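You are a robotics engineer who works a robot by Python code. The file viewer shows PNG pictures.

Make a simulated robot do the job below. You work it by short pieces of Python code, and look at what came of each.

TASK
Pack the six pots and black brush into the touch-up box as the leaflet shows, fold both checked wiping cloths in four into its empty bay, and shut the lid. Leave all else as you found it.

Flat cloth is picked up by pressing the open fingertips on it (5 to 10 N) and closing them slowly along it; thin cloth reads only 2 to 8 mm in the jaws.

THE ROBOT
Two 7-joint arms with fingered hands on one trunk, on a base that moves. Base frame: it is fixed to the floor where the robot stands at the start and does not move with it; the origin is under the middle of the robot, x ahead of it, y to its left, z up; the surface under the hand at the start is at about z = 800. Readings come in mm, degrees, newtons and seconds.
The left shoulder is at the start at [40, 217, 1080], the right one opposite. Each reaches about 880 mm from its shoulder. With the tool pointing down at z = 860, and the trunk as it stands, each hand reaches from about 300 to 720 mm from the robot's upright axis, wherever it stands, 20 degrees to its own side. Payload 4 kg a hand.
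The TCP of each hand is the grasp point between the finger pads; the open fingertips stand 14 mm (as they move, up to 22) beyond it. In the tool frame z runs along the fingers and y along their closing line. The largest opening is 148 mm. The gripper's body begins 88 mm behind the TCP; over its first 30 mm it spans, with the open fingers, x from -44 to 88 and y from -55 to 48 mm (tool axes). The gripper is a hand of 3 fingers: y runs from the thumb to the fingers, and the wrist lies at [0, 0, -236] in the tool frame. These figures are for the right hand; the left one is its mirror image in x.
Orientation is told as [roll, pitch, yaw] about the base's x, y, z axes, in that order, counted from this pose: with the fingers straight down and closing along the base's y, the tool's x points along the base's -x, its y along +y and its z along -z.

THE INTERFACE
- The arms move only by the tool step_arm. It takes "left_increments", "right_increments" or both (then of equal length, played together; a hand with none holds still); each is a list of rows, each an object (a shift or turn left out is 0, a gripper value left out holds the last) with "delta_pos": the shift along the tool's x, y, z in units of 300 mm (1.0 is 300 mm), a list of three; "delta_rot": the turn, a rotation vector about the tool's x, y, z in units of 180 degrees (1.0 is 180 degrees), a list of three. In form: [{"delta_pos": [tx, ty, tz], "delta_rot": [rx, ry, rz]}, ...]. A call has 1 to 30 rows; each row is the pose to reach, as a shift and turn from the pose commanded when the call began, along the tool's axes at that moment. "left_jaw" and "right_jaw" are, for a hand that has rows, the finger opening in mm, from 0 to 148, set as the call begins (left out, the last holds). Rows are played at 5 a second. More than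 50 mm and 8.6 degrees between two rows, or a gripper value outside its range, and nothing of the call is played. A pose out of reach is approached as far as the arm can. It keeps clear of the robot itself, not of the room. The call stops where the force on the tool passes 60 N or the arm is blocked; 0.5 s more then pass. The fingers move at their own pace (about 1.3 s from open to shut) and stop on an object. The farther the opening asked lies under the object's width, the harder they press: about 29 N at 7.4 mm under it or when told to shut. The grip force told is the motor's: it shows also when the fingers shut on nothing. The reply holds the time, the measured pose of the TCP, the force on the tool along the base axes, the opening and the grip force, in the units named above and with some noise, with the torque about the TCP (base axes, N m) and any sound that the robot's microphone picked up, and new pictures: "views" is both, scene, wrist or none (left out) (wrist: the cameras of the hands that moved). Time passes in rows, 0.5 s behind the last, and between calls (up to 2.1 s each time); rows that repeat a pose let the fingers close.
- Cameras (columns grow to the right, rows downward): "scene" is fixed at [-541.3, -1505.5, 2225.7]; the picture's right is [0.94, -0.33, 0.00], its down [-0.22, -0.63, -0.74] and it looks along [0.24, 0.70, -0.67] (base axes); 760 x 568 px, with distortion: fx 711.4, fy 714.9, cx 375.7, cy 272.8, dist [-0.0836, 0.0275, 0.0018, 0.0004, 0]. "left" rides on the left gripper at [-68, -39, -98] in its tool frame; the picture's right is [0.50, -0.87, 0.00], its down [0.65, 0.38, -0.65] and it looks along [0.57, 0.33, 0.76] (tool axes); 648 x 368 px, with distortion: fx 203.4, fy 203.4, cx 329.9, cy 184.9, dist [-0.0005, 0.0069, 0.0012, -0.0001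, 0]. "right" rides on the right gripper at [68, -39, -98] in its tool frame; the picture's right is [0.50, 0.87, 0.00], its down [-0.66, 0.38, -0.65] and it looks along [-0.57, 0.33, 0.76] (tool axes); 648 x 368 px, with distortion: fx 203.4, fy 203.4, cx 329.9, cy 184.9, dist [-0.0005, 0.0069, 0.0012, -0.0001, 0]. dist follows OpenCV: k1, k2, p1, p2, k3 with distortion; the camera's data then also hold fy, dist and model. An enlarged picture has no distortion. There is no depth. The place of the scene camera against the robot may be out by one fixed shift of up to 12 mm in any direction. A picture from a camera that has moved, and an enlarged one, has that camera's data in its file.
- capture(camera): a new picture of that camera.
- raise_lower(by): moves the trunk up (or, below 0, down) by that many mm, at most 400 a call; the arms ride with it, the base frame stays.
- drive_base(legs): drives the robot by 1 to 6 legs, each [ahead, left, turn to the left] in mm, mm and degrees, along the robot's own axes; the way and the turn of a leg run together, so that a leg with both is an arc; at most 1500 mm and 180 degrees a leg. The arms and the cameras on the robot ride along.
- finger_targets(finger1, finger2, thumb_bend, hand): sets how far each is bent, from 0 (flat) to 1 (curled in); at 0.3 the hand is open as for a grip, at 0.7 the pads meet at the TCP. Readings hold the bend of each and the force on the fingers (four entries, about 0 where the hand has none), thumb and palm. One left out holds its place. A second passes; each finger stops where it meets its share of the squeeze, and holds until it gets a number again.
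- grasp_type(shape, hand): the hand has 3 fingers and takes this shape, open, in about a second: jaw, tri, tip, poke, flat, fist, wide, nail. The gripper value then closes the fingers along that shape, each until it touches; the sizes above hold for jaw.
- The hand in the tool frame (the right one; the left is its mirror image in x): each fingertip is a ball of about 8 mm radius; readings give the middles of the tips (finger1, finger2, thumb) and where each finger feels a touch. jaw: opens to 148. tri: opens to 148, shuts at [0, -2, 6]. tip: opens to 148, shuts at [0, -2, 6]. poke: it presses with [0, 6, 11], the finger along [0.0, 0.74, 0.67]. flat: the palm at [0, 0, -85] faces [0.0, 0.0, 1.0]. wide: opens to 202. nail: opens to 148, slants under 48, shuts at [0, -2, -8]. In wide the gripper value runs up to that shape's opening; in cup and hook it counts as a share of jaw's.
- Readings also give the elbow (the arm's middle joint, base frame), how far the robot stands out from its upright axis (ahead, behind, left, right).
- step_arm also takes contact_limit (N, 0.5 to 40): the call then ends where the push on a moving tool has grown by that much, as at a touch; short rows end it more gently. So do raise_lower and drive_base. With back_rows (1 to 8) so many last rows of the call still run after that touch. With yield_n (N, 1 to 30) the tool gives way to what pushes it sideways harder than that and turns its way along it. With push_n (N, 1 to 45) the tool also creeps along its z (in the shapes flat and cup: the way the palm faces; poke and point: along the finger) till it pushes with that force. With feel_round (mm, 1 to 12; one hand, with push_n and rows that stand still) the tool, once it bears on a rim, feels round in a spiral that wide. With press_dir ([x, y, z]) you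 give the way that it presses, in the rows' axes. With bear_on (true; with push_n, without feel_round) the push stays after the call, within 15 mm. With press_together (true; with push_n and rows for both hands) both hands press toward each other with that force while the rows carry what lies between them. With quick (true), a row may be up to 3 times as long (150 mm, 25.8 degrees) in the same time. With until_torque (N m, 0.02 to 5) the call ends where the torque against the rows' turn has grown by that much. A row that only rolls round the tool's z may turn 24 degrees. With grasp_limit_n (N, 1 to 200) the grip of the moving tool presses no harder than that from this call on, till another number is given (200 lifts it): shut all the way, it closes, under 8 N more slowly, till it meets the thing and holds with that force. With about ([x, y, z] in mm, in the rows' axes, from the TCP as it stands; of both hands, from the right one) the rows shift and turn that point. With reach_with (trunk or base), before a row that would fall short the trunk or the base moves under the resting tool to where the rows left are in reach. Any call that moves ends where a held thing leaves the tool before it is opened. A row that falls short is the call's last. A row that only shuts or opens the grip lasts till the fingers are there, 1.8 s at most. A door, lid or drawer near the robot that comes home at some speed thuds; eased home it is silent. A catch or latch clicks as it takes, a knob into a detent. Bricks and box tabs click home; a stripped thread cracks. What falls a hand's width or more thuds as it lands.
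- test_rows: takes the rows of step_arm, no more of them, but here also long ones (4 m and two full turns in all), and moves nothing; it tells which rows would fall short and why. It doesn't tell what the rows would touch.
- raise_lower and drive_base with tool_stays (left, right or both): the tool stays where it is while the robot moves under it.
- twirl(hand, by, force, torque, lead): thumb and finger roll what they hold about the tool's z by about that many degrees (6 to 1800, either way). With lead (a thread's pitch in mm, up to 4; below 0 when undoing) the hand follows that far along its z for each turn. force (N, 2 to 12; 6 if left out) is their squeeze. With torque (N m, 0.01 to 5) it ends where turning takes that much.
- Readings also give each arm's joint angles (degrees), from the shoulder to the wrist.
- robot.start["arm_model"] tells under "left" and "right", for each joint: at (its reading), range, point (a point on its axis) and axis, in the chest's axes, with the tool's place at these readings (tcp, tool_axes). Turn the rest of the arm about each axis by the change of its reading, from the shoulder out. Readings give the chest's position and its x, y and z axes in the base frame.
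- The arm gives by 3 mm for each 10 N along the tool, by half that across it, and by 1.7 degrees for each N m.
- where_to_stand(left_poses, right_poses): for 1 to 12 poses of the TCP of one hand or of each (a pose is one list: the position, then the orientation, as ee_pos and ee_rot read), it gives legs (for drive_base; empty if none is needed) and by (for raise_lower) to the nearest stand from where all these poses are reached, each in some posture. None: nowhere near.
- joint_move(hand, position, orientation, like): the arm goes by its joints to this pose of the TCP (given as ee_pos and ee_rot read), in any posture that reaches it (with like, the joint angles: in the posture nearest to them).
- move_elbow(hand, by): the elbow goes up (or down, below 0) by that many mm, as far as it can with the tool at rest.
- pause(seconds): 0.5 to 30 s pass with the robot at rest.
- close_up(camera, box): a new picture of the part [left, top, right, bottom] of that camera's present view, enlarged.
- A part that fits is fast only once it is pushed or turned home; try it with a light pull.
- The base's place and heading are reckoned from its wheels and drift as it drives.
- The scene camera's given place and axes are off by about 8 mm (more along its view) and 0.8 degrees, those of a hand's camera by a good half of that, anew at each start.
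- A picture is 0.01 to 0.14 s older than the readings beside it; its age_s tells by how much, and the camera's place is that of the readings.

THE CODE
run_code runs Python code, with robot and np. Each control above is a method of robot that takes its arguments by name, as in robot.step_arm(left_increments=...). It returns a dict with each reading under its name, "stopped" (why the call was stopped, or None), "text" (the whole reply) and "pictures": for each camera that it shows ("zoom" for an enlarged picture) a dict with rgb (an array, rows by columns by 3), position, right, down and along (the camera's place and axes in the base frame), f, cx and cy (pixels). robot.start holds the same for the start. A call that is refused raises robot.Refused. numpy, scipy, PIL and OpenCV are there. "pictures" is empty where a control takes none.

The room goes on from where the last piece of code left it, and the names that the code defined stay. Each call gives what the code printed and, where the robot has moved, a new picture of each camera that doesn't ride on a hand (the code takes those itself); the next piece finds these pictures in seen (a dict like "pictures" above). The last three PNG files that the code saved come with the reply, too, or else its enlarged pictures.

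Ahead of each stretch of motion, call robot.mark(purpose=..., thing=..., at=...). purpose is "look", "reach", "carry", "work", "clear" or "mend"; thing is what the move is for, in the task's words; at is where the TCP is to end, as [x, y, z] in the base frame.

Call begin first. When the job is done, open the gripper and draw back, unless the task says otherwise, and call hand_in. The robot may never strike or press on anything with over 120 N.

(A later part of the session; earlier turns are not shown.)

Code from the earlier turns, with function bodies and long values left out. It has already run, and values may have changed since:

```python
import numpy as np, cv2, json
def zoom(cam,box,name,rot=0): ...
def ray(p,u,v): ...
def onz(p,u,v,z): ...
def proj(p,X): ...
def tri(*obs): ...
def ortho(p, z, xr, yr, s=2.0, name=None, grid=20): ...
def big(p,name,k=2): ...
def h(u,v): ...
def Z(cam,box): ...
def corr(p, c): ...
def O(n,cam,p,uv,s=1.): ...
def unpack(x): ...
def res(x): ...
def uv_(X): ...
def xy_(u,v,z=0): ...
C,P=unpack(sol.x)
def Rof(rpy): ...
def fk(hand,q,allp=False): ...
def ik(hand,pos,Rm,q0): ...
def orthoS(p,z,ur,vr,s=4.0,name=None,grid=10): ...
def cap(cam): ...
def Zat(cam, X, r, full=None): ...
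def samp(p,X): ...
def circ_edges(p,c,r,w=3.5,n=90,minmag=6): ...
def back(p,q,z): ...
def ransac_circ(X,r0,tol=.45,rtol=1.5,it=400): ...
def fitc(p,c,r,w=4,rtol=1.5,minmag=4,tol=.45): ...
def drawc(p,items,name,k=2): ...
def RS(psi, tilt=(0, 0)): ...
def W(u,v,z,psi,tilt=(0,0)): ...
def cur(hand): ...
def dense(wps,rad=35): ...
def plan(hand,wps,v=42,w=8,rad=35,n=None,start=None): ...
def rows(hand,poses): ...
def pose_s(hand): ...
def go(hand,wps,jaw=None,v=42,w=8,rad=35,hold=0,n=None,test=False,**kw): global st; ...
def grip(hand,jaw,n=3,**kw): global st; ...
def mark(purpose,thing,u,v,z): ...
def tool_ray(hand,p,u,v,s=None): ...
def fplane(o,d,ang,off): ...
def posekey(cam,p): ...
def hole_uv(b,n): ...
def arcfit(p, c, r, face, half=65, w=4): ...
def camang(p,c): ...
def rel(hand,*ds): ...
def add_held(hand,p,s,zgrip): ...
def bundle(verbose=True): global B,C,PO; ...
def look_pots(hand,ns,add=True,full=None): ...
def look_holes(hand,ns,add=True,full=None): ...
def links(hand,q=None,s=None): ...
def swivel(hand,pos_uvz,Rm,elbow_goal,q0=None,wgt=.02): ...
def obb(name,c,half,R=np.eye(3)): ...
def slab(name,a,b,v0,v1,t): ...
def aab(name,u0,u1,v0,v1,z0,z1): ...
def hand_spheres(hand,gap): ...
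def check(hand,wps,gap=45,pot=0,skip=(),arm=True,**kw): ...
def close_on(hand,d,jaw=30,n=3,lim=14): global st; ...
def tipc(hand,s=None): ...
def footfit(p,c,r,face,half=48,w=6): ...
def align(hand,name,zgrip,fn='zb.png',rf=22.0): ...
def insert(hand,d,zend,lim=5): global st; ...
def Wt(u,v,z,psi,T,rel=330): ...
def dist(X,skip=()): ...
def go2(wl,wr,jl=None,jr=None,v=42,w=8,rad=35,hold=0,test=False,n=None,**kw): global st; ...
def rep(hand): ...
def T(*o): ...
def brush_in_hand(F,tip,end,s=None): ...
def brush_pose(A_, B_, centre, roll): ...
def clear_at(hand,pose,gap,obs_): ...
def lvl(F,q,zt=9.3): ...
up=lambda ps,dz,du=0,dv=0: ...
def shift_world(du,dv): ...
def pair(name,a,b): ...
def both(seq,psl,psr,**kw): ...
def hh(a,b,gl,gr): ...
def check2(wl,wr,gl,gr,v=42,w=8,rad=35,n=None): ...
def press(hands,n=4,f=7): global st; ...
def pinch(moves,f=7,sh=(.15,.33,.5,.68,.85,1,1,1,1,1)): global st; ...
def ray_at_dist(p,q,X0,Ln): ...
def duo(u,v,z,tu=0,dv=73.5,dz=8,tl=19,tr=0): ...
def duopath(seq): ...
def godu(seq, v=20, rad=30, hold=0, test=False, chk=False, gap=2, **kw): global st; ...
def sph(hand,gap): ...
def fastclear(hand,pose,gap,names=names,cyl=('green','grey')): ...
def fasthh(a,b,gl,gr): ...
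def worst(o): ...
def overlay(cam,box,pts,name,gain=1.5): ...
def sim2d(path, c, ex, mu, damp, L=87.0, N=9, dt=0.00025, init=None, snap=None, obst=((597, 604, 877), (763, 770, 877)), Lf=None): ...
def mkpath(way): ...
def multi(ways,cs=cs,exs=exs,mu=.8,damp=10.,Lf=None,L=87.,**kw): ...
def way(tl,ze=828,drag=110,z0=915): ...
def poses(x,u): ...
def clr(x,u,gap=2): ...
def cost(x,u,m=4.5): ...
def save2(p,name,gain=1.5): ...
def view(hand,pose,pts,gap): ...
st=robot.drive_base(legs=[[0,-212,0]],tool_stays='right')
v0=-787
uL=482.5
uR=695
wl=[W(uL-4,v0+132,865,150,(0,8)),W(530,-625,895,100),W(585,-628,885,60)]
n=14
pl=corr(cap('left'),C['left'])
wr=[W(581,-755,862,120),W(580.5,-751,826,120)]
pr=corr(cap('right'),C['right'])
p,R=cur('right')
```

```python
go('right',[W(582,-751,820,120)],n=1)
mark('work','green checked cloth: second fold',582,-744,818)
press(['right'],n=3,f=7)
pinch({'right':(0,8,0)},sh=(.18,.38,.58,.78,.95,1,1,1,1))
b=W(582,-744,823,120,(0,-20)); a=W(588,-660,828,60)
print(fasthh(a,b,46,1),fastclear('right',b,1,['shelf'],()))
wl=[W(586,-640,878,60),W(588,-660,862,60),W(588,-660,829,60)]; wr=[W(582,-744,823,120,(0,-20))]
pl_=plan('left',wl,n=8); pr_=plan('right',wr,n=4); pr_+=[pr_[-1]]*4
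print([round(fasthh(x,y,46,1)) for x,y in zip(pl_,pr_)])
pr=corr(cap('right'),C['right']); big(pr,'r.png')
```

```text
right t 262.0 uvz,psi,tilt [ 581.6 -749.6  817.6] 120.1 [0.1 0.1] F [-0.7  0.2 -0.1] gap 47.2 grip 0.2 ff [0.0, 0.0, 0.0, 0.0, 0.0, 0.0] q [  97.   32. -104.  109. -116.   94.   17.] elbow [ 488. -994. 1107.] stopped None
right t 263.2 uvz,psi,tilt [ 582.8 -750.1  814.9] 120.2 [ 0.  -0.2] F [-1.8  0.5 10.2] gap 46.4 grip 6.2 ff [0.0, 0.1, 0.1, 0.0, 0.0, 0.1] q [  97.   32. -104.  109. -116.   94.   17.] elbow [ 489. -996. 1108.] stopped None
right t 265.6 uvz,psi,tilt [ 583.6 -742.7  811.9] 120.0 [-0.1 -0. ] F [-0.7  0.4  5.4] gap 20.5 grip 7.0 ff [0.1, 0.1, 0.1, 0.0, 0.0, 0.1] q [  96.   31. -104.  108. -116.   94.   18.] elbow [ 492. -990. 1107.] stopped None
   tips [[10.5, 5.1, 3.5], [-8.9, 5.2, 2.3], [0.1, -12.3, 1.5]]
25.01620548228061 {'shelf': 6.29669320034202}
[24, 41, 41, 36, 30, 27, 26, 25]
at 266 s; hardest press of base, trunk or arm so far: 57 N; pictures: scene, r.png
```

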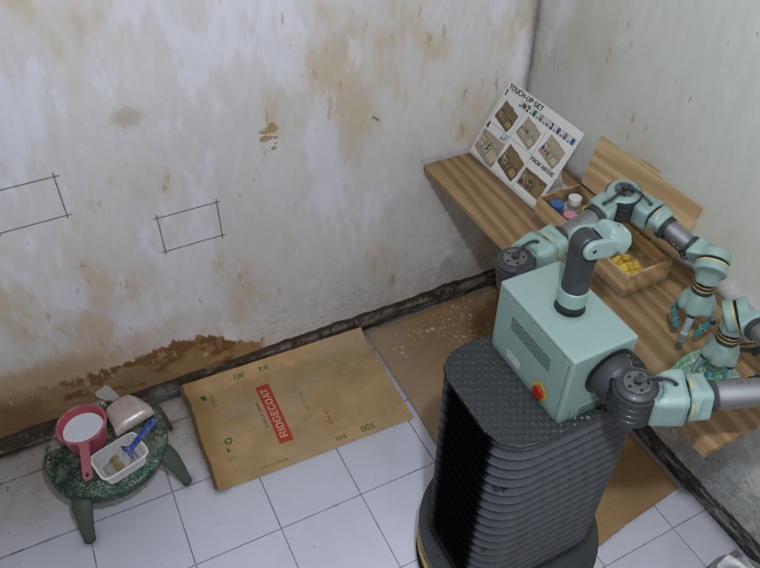

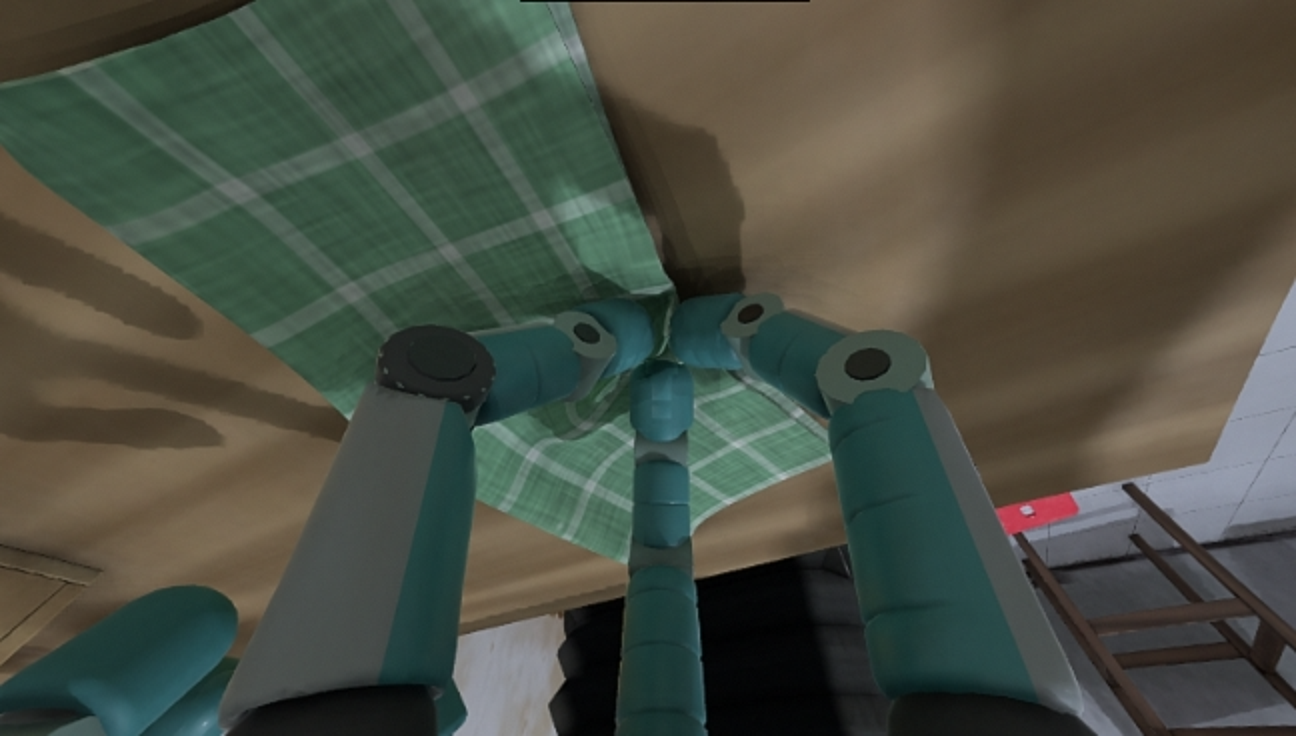

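```python
pl=corr(cap('left'),C['left']); zl=overlay('left',[280,0,530,260],[],'zl.png',1.3); zs=overlay('scene',[645,325,735,392],[],'zs.png',1.2)
orthoS(pl,812,(460,720),(-780,-620),s=3.5,name='oL.png')
```

```text
at 266 s; hardest press of base, trunk or arm so far: 57 N; pictures: zl.png, zs.png, oL.png
```

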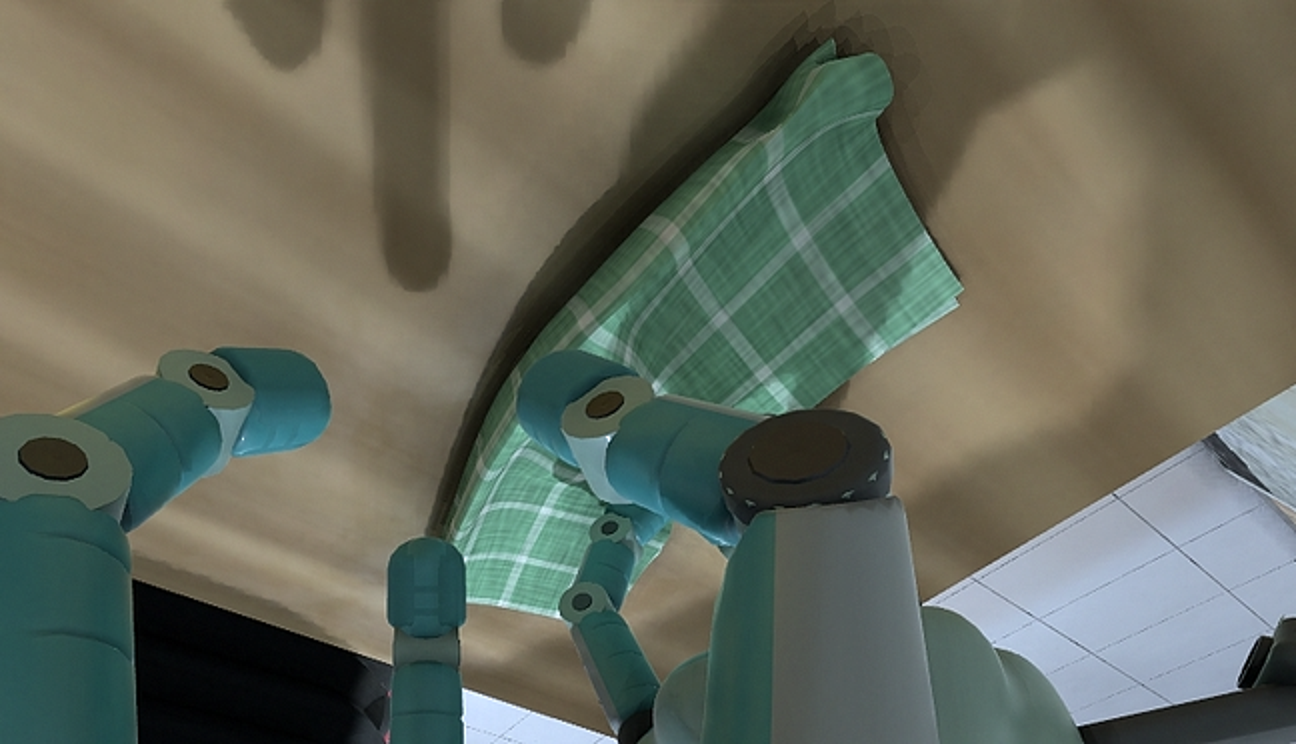

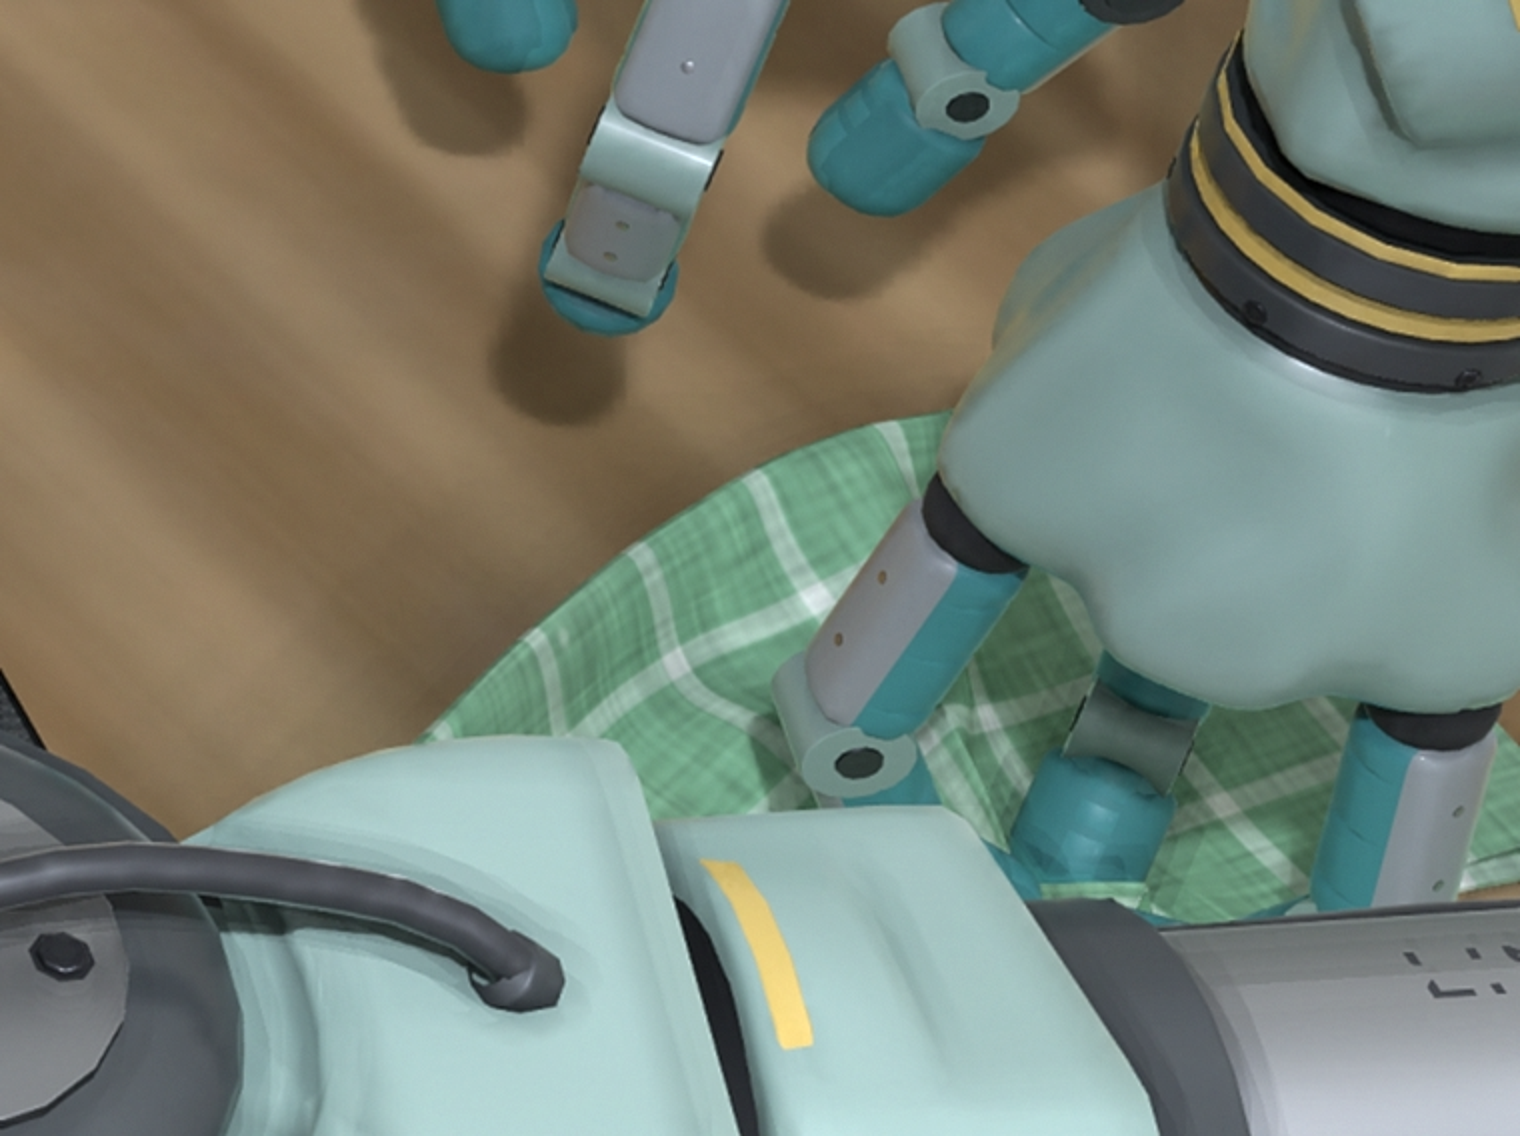

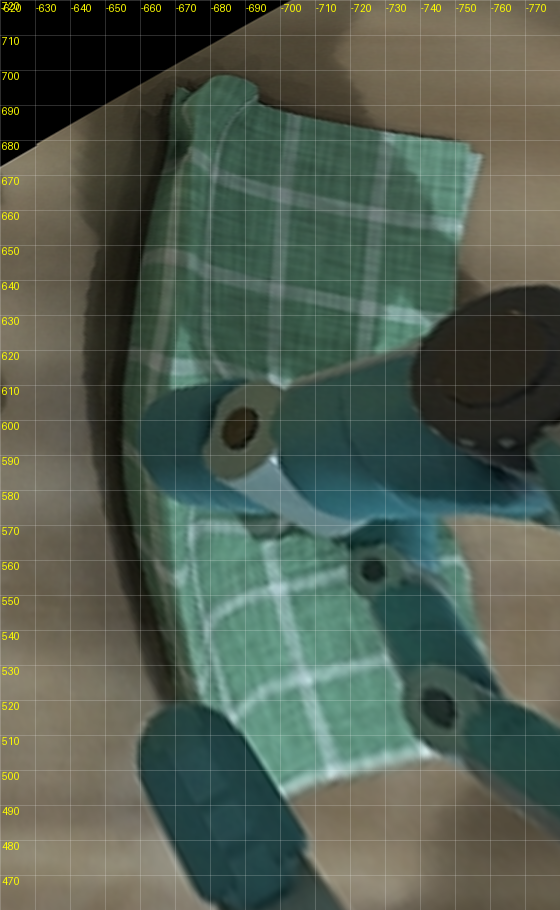

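```python
b=W(583,-745,822,120,(0,-19))
wl=[W(586,-642,878,60),W(587,-663,862,60),W(587,-663,826,60),W(587,-643.5,821,60)]
pl_=plan('left',wl,rad=8,n=12); pr_=plan('right',[b],n=4); pr_+=[pr_[-1]]*8
print([round(fasthh(x,y,46,8)) for x,y in zip(pl_,pr_)])
st=robot.step_arm(left_increments=rows('left',pl_),right_increments=rows('right',pr_)); rep('left'); rep('right')
pl=corr(cap('left'),C['left']); pr=corr(cap('right'),C['right']); big(pl,'l.png'); big(pr,'r.png')
```

```text
[25, 43, 44, 39, 31, 27, 24, 22, 23, 31, 37, 40]
left t 268.3 uvz,psi,tilt [ 587.6 -642.5  820.4] 59.7 [ 0.2 -0.5] F [0.7 1.6 0. ] gap 45.9 grip 0.1 ff [0.0, 0.1, 0.1, 0.1, 0.0, 0.0] q [  96.    9. -102.   94. -113.   94.   25.] elbow [ 531. -367. 1104.] stopped None
right t 268.3 uvz,psi,tilt [ 581.3 -745.1  819.7] 120.0 [  0.2 -18.2] F [0.3 0.3 1. ] gap 13.2 grip 7.7 ff [0.0, 0.0, 0.0, 0.0, 0.0, 0.0] q [  89.   43.  -95.  110. -108.   82.   12.] elbow [  450. -1055.  1065.] stopped None
at 268 s; hardest press of base, trunk or arm so far: 57 N; pictures: scene, l.png, r.png
```

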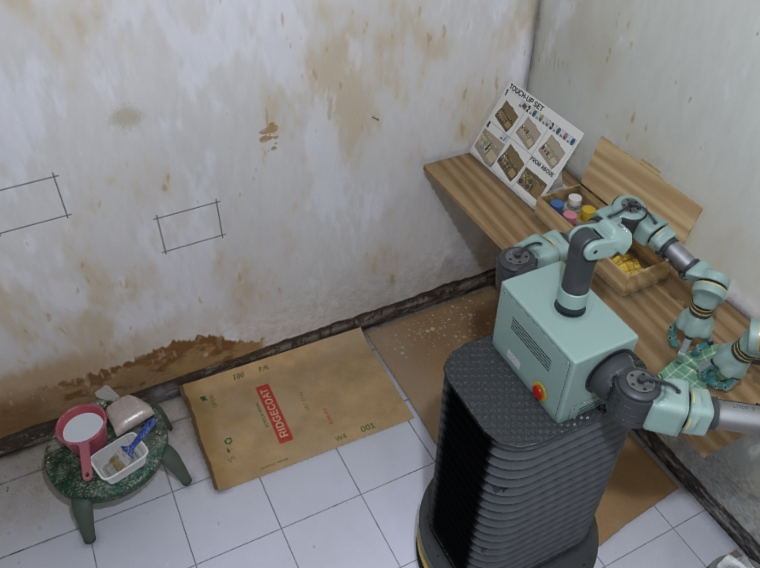

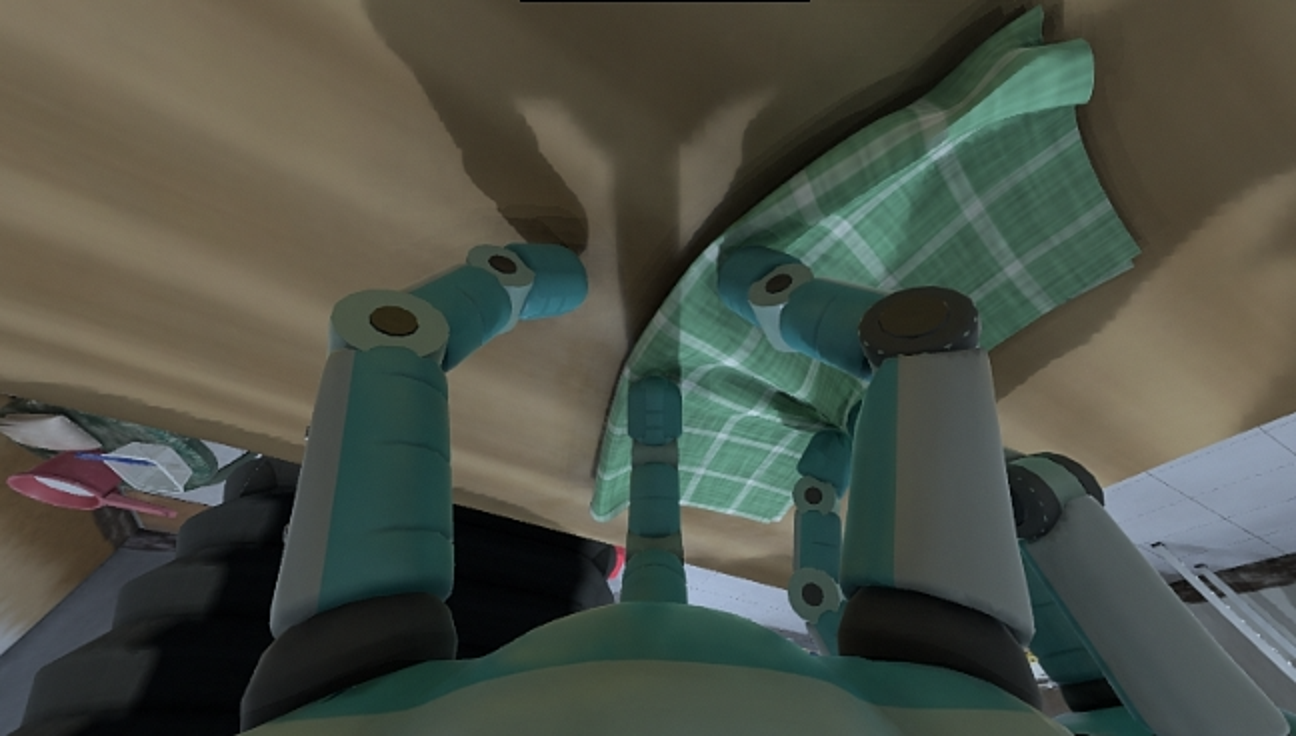

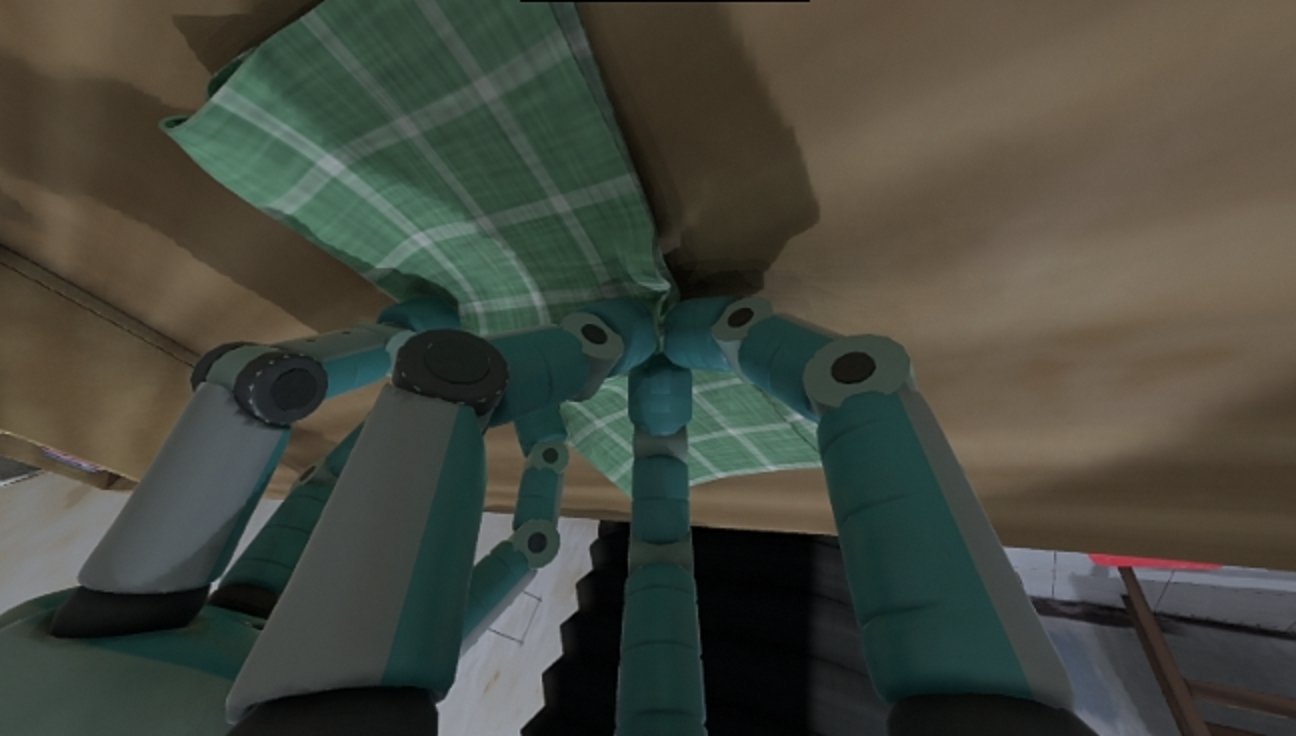

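```python
print([uv_(onz(pl,*h(*q),808)).round(1) for q in [(720,235),(685,275),(650,325),(625,365)]])
p,R=cur('left'); print([uv_(p+R@t).round(1) for t in np.array(st['left_fingertips'])])
zl=overlay('left',[280,90,440,230],[],'zl.png',1.5)
```

```text
[array([ 622.5, -645.3,  808. ]), array([ 606.7, -643.3,  808. ]), array([ 584.9, -643. ,  808. ]), array([ 564.7, -643.6,  808. ])]
[array([ 587.4, -610.9,  814.2]), array([ 561.1, -657.9,  814.3]), array([ 613.9, -658.2,  814.1])]
at 270 s; hardest press of base, trunk or arm so far: 57 N; pictures: zl.png
```

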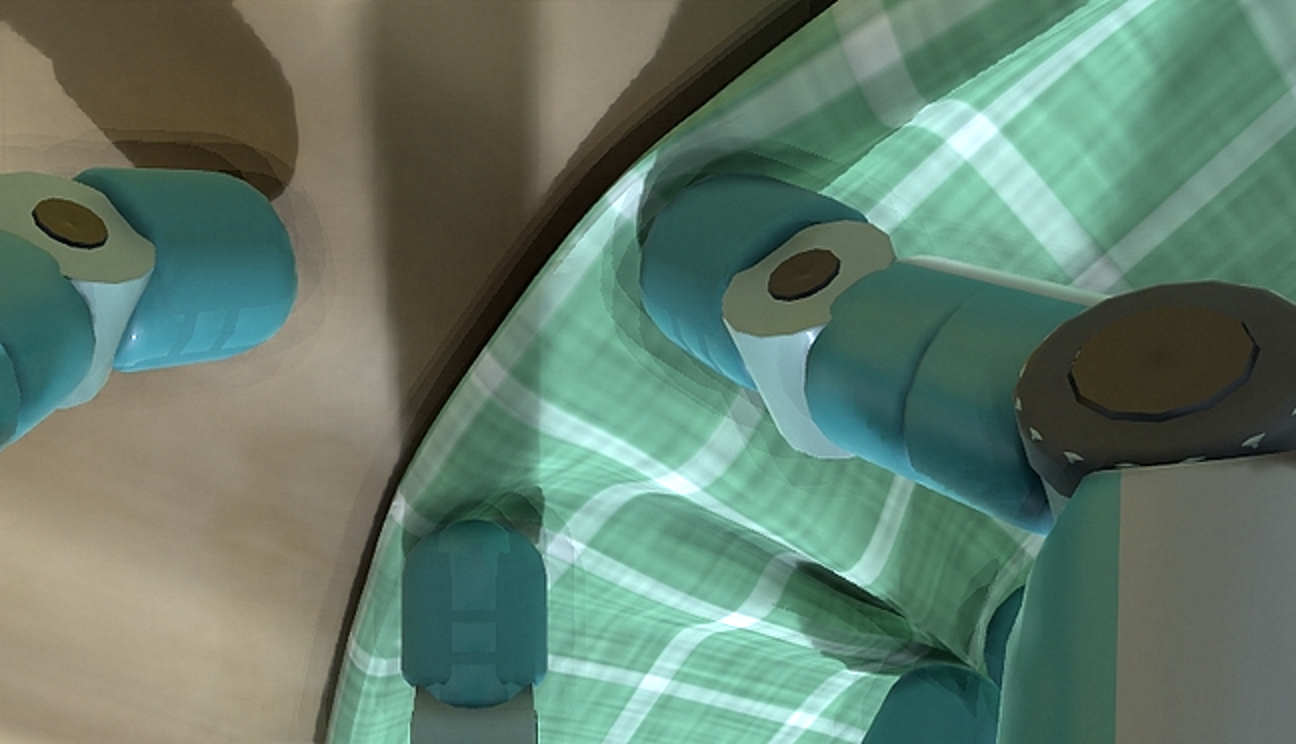

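```python
press(['left'],n=3,f=6)
pinch({'left':(0,-10,0)},f=6,sh=(.18,.38,.58,.78,.95,1,1,1,1))
def duopath(seq):
    ps=[duo(u,v,z,tu,dv=91,dz=0,tl=tl,tr=tr) for u,v,z,tu,tl,tr in seq]; return [p[0] for p in ps],[p[1] for p in ps]
seqA=[(583,-744,880,3,3,-14),(570,-744,940,12,6,-8),(490,-744,945,36,6,-8),(466,-744,925,42,6,-8)]
godu(seqA,v=30,rad=35,test=True,gap=8)
pl=corr(cap('left'),C['left']); big(pl,'l.png')
```

```text
left t 273.4 uvz,psi,tilt [ 586.6 -642.8  816.7] 59.9 [ 0.2 -0.3] F [0.1 0.8 3.7] gap 46.1 grip 0.1 ff [0.0, 0.0, 0.0, 0.0, 0.1, 0.0] q [  95.    9. -102.   94. -113.   94.   26.] elbow [ 532. -367. 1104.] stopped None
left t 275.9 uvz,psi,tilt [ 586.8 -653.3  817.5] 59.9 [ 0.2 -0.3] F [-0.  -0.2  7.7] gap 0.1 grip 7.7 ff [3.3, 0.1, 0.1, 0.1, 0.0, 0.0] q [  95.    7. -102.   92. -113.   94.   25.] elbow [ 530. -377. 1102.] stopped None
   tips [[-7.5, 3.2, 8.4], [8.6, 5.8, 7.2], [-0.2, -10.5, 6.8]]
11 (17.9, 'palm', 'palm') every row is in reach
left fingertips at the last pose, as now bent (base frame): [[540.0, -580.0, 914.0], [536.0, -593.0, 922.0], [549.0, -593.0, 910.0]]
right fingertips at the last pose, as now bent (base frame): [[557.0, -686.0, 922.0], [551.0, -674.0, 929.0], [562.0, -671.0, 917.0]]
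at 276 s; hardest press of base, trunk or arm so far: 57 N; pictures: scene, l.png
```

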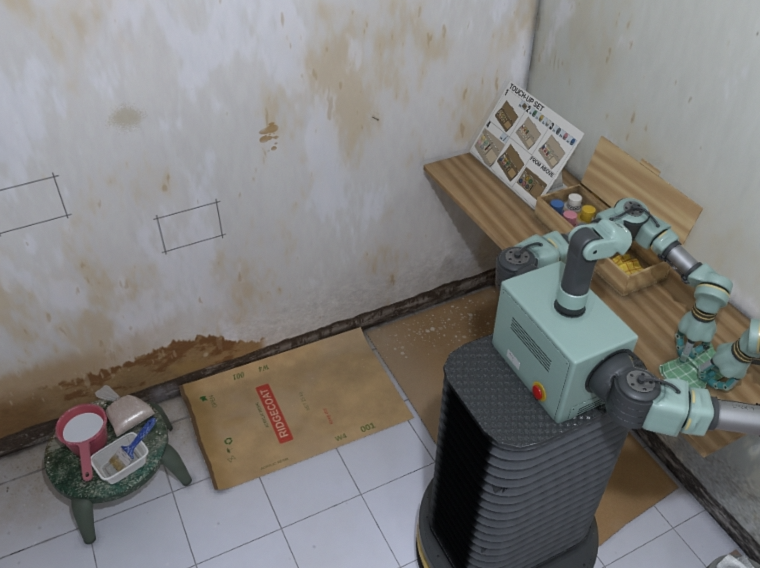

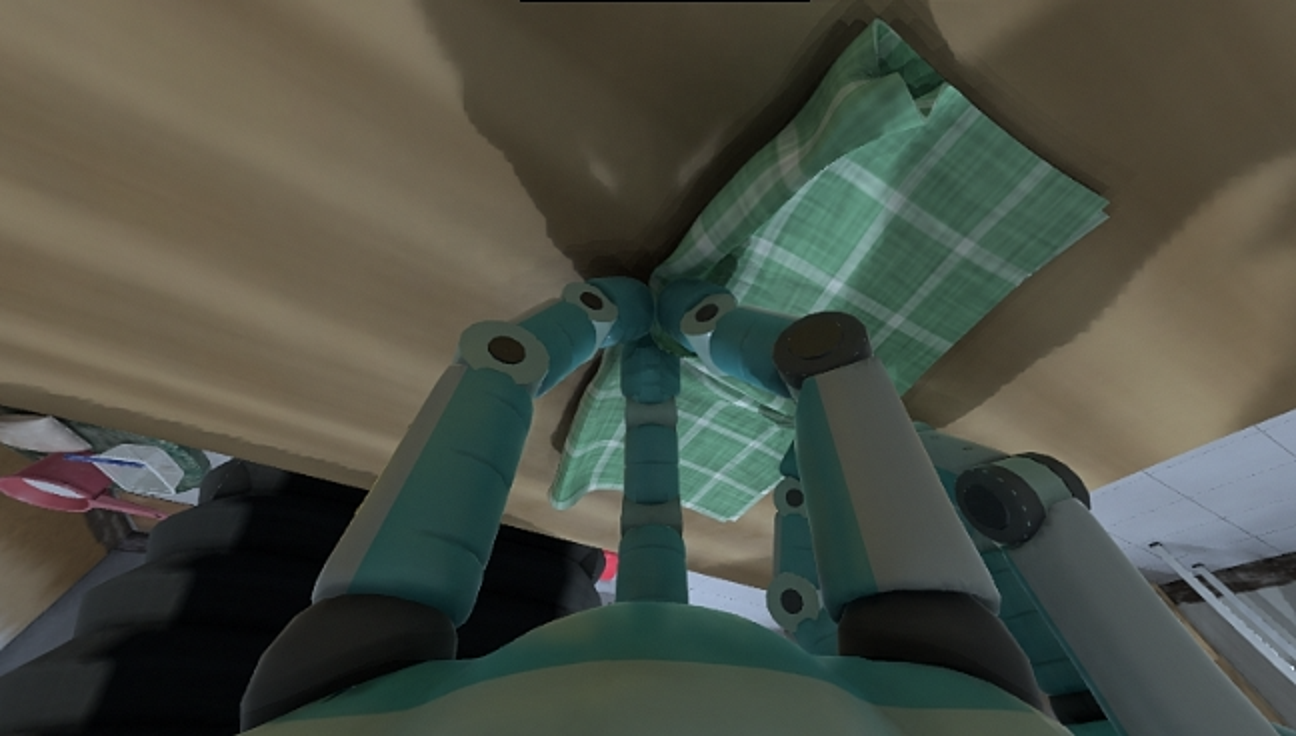

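```python
godu(seqA,v=30,rad=35)
pl=corr(cap('left'),C['left']); pr=corr(cap('right'),C['right']); big(pl,'l.png'); big(pr,'r.png'); zs=overlay('scene',[630,320,750,410],[],'zs.png',1.2)
```

```text
left t 281.0 uvz,psi,tilt [ 466.6 -653.   920.6] 60.2 [38.2  5.5] F [ 0.3 -0.9 -0.2] gap 0.1 grip 7.5 ff [0.1, 0.0, 0.0, 0.1, 0.1, 0.0] q [ 93.  10. -92.  86. -81. 114.  10.] elbow [ 531. -358. 1094.] stopped None
right t 281.0 uvz,psi,tilt [ 465.8 -744.3  925.2] 120.1 [38.3 -7.7] F [-0.1  0.2  0.2] gap 13.1 grip 7.9 ff [0.0, 0.0, 0.1, 0.0, 0.0, 0.0] q [ 98.  33. -98.  99. -82. 118.  -4.] elbow [  482. -1001.  1116.] stopped None
at 281 s; hardest press of base, trunk or arm so far: 57 N; pictures: scene, l.png, r.png, zs.png
```

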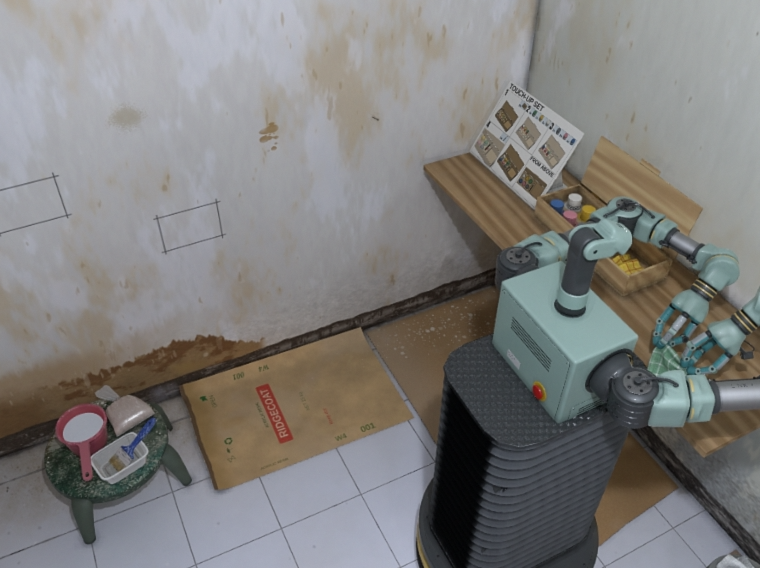

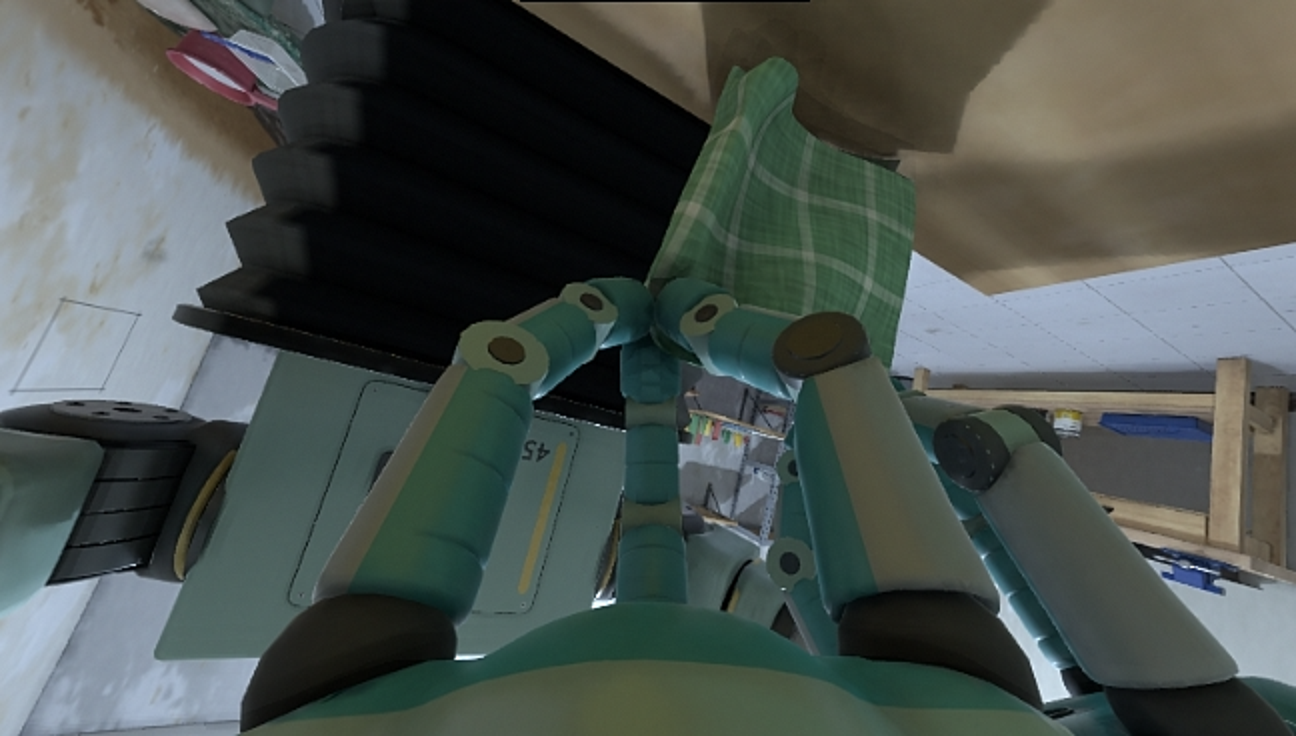

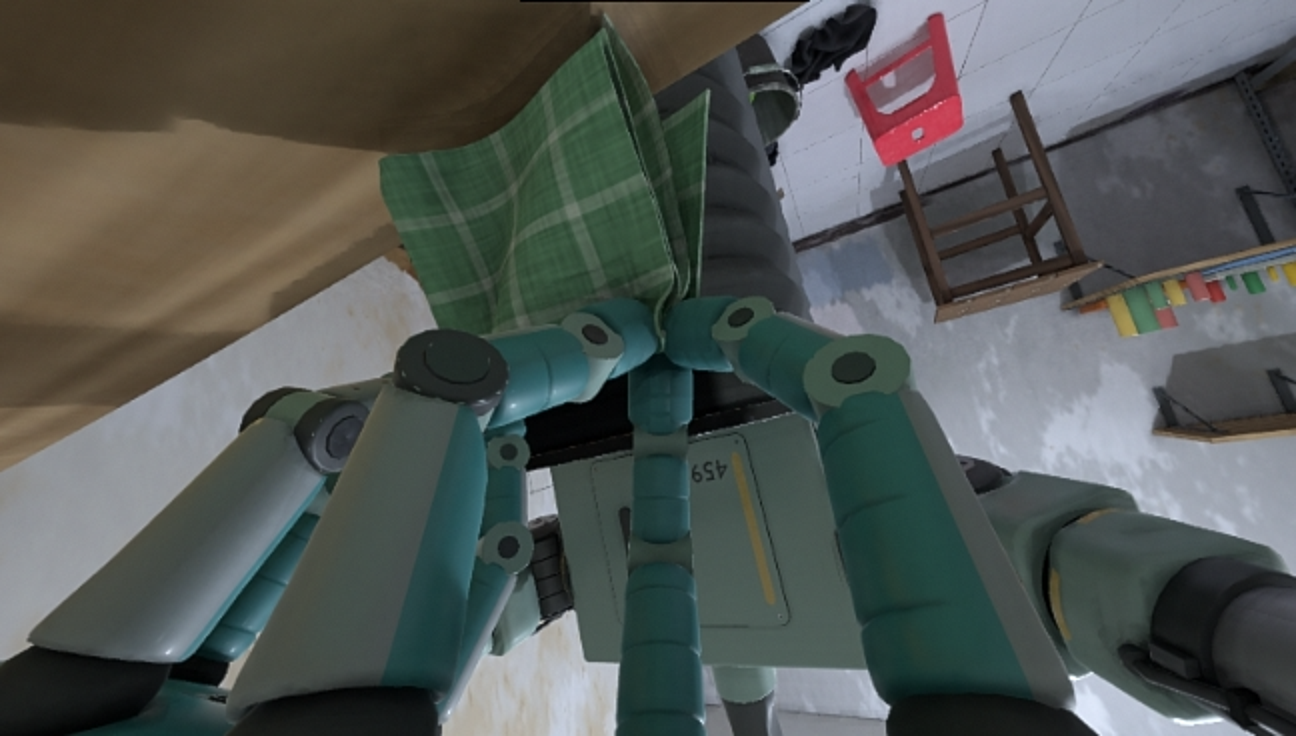

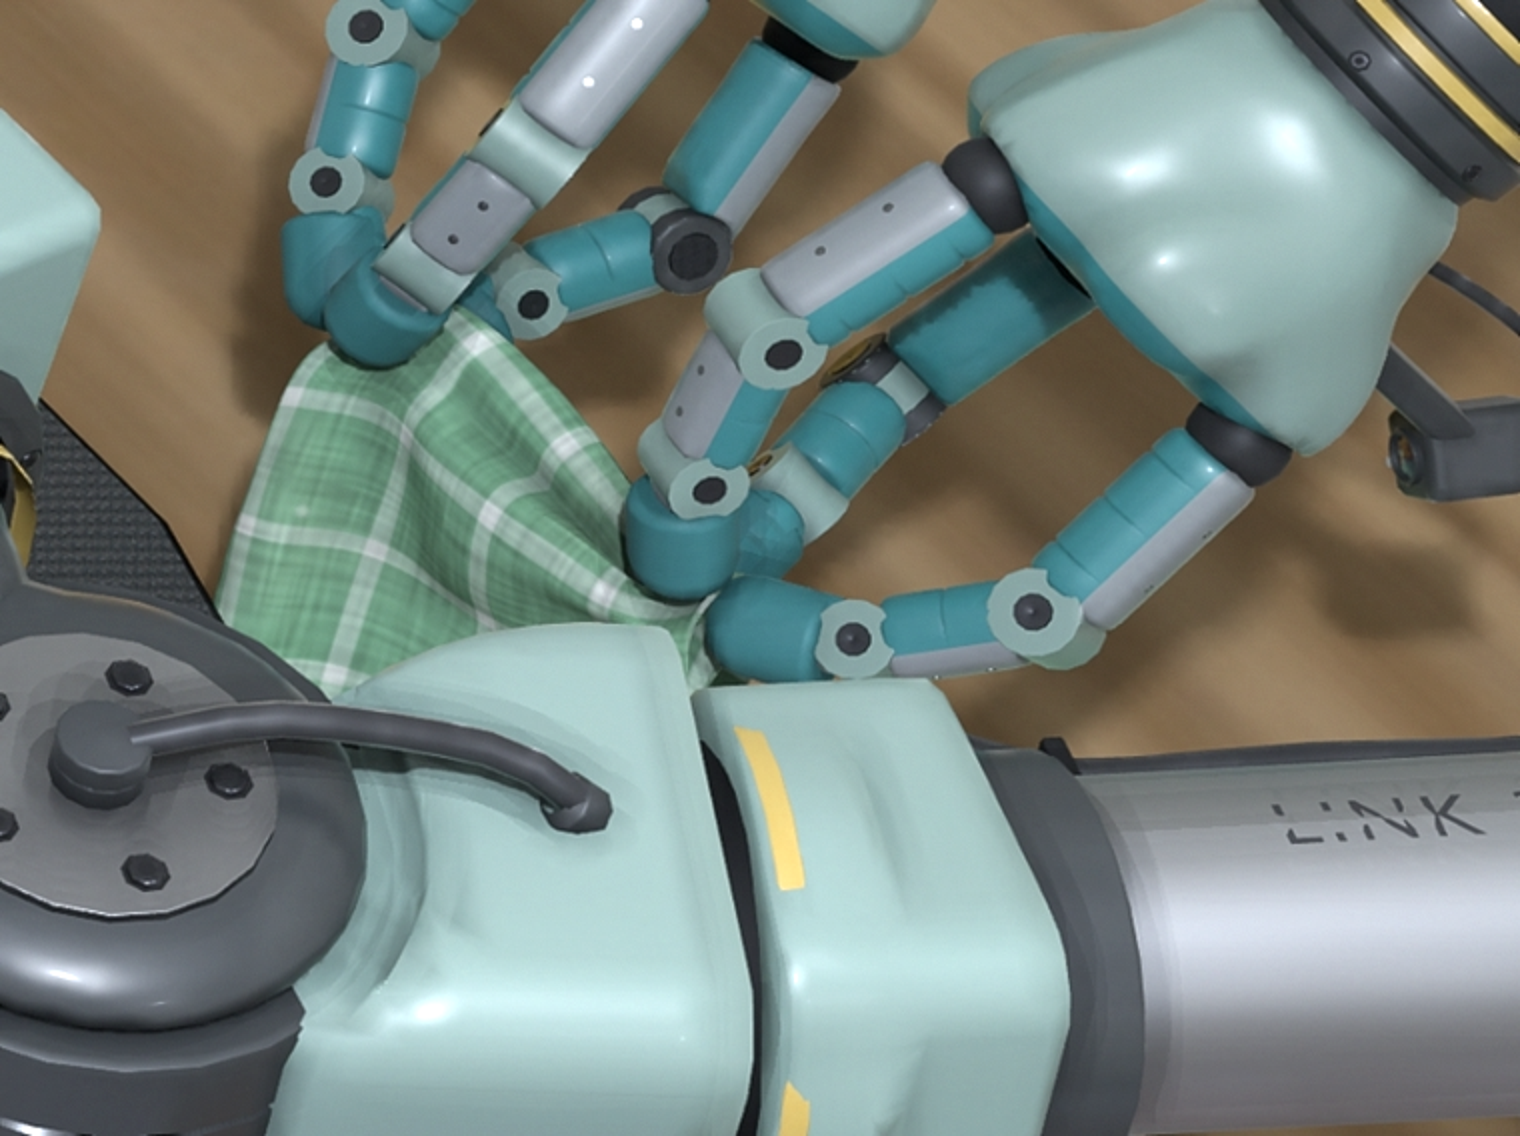

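```python
print('fin',T((pl,(785,60)),(pr,(382,158))),'L4',T((pl,(915,182)),(pr,(603,28))),'L3',T((pl,(901,160)),(pr,(605,14))))
zl=overlay('left',[310,15,470,190],[],'zl.png',1.8); zr=overlay('right',[180,0,380,190],[],'zr.png',1.8)
```

```text
fin (array([ 487.6, -663.2,  828.2]), [0.7, 0.7]) L4 (array([ 469.8, -749.6,  816.2]), [0.8, 0.8]) L3 (array([ 461.7, -748.3,  801.8]), [0.6, 0.6])
at 281 s; hardest press of base, trunk or arm so far: 57 N; pictures: zl.png, zr.png
```

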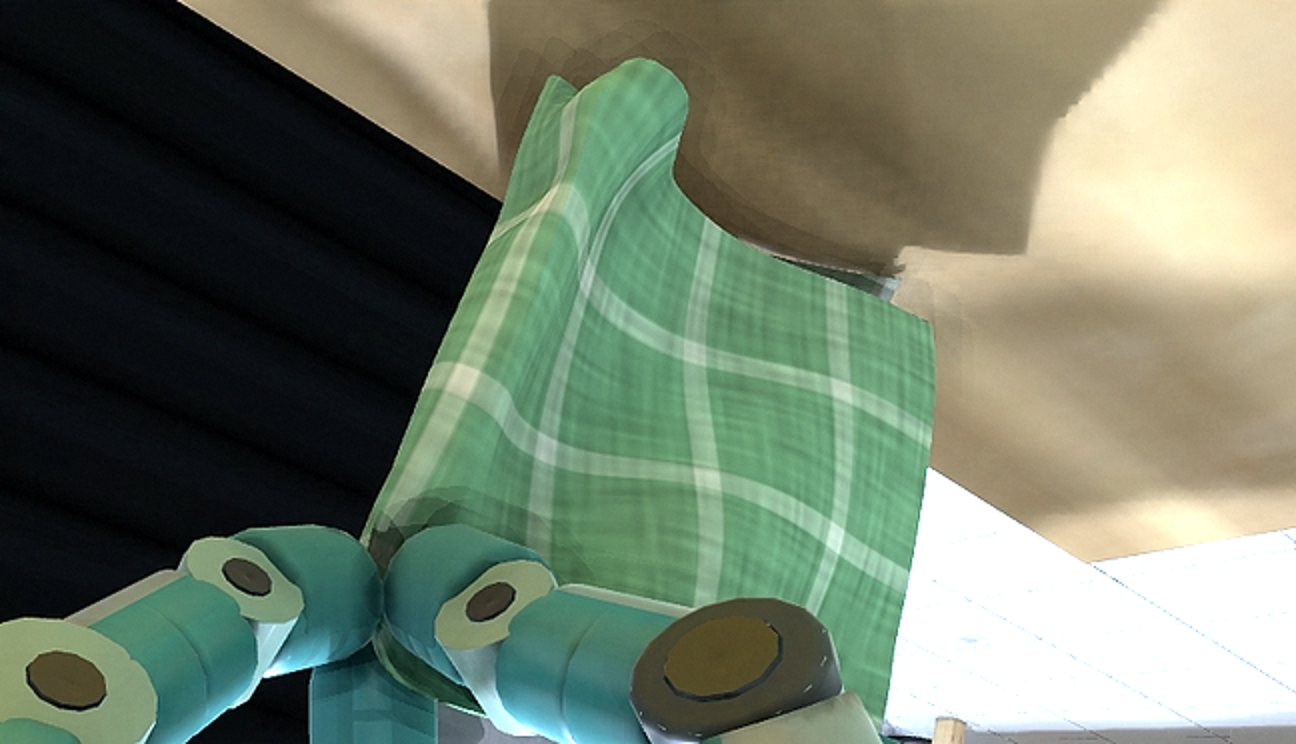

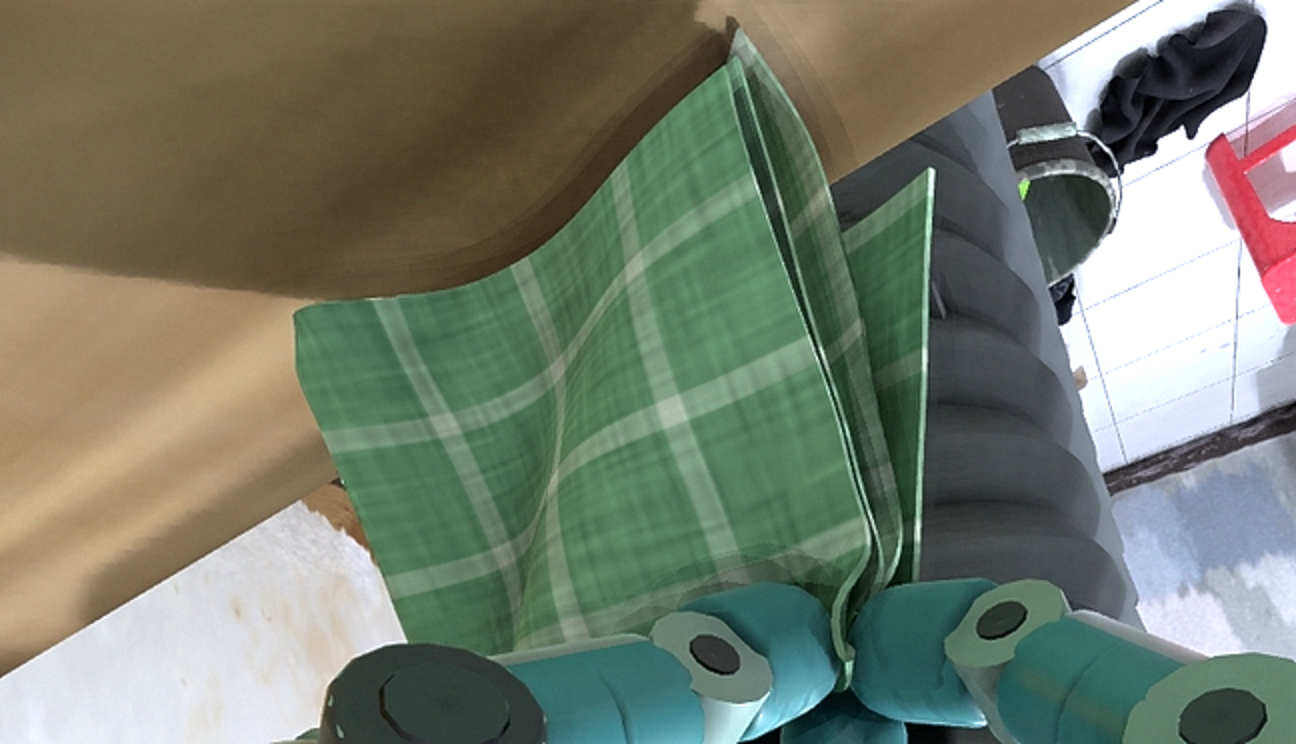

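```python
seqB=[(492,-747,913,42,6,-8),(537,-766,888,41,6,-8),(580,-786,852,36,6,-8),(614,-788,826,30,6,-8)]
a,b=[x[-1] for x in duopath(seqB)]; print(fastclear('left',a,1,['shelf'],()),fastclear('right',b,8,['shelf'],()),fastclear('right',b,34,['shelf'],()))
godu(seqB,v=16,rad=30)
pl=corr(cap('left'),C['left']); pr=corr(cap('right'),C['right']); zl=overlay('left',[250,110,460,230],[],'zl.png',1.8); zr=overlay('right',[230,100,430,260],[],'zr.png',1.8); zs=overlay('scene',[660,330,760,405],[],'zs.png',1.2)
```

```text
{'shelf': 9.467984837445215} {'shelf': 8.343125847325155} {'shelf': 3.5963768894881696}
left t 284.8 uvz,psi,tilt [ 614.  -697.6  826.4] 59.6 [28.7  5.5] F [ 0.4 -0.2  1.3] gap 0.1 grip 7.7 ff [0.0, 0.0, 0.1, 0.0, 0.0, 0.0] q [  90.  -10. -107.   36.  -91.  120.  -27.] elbow [ 518. -491. 1070.] stopped None
right t 284.8 uvz,psi,tilt [ 614.4 -787.4  826. ] 120.1 [28.4 -7.5] F [ 0.1 -0.3  0.9] gap 13.1 grip 6.9 ff [0.1, 0.0, 0.1, 0.0, 0.1, 0.1] q [  94.   25. -109.   67.  -94.  117.  -32.] elbow [ 507. -957. 1089.] stopped None
at 286 s; hardest press of base, trunk or arm so far: 57 N; pictures: scene, zl.png, zr.png, zs.png
```

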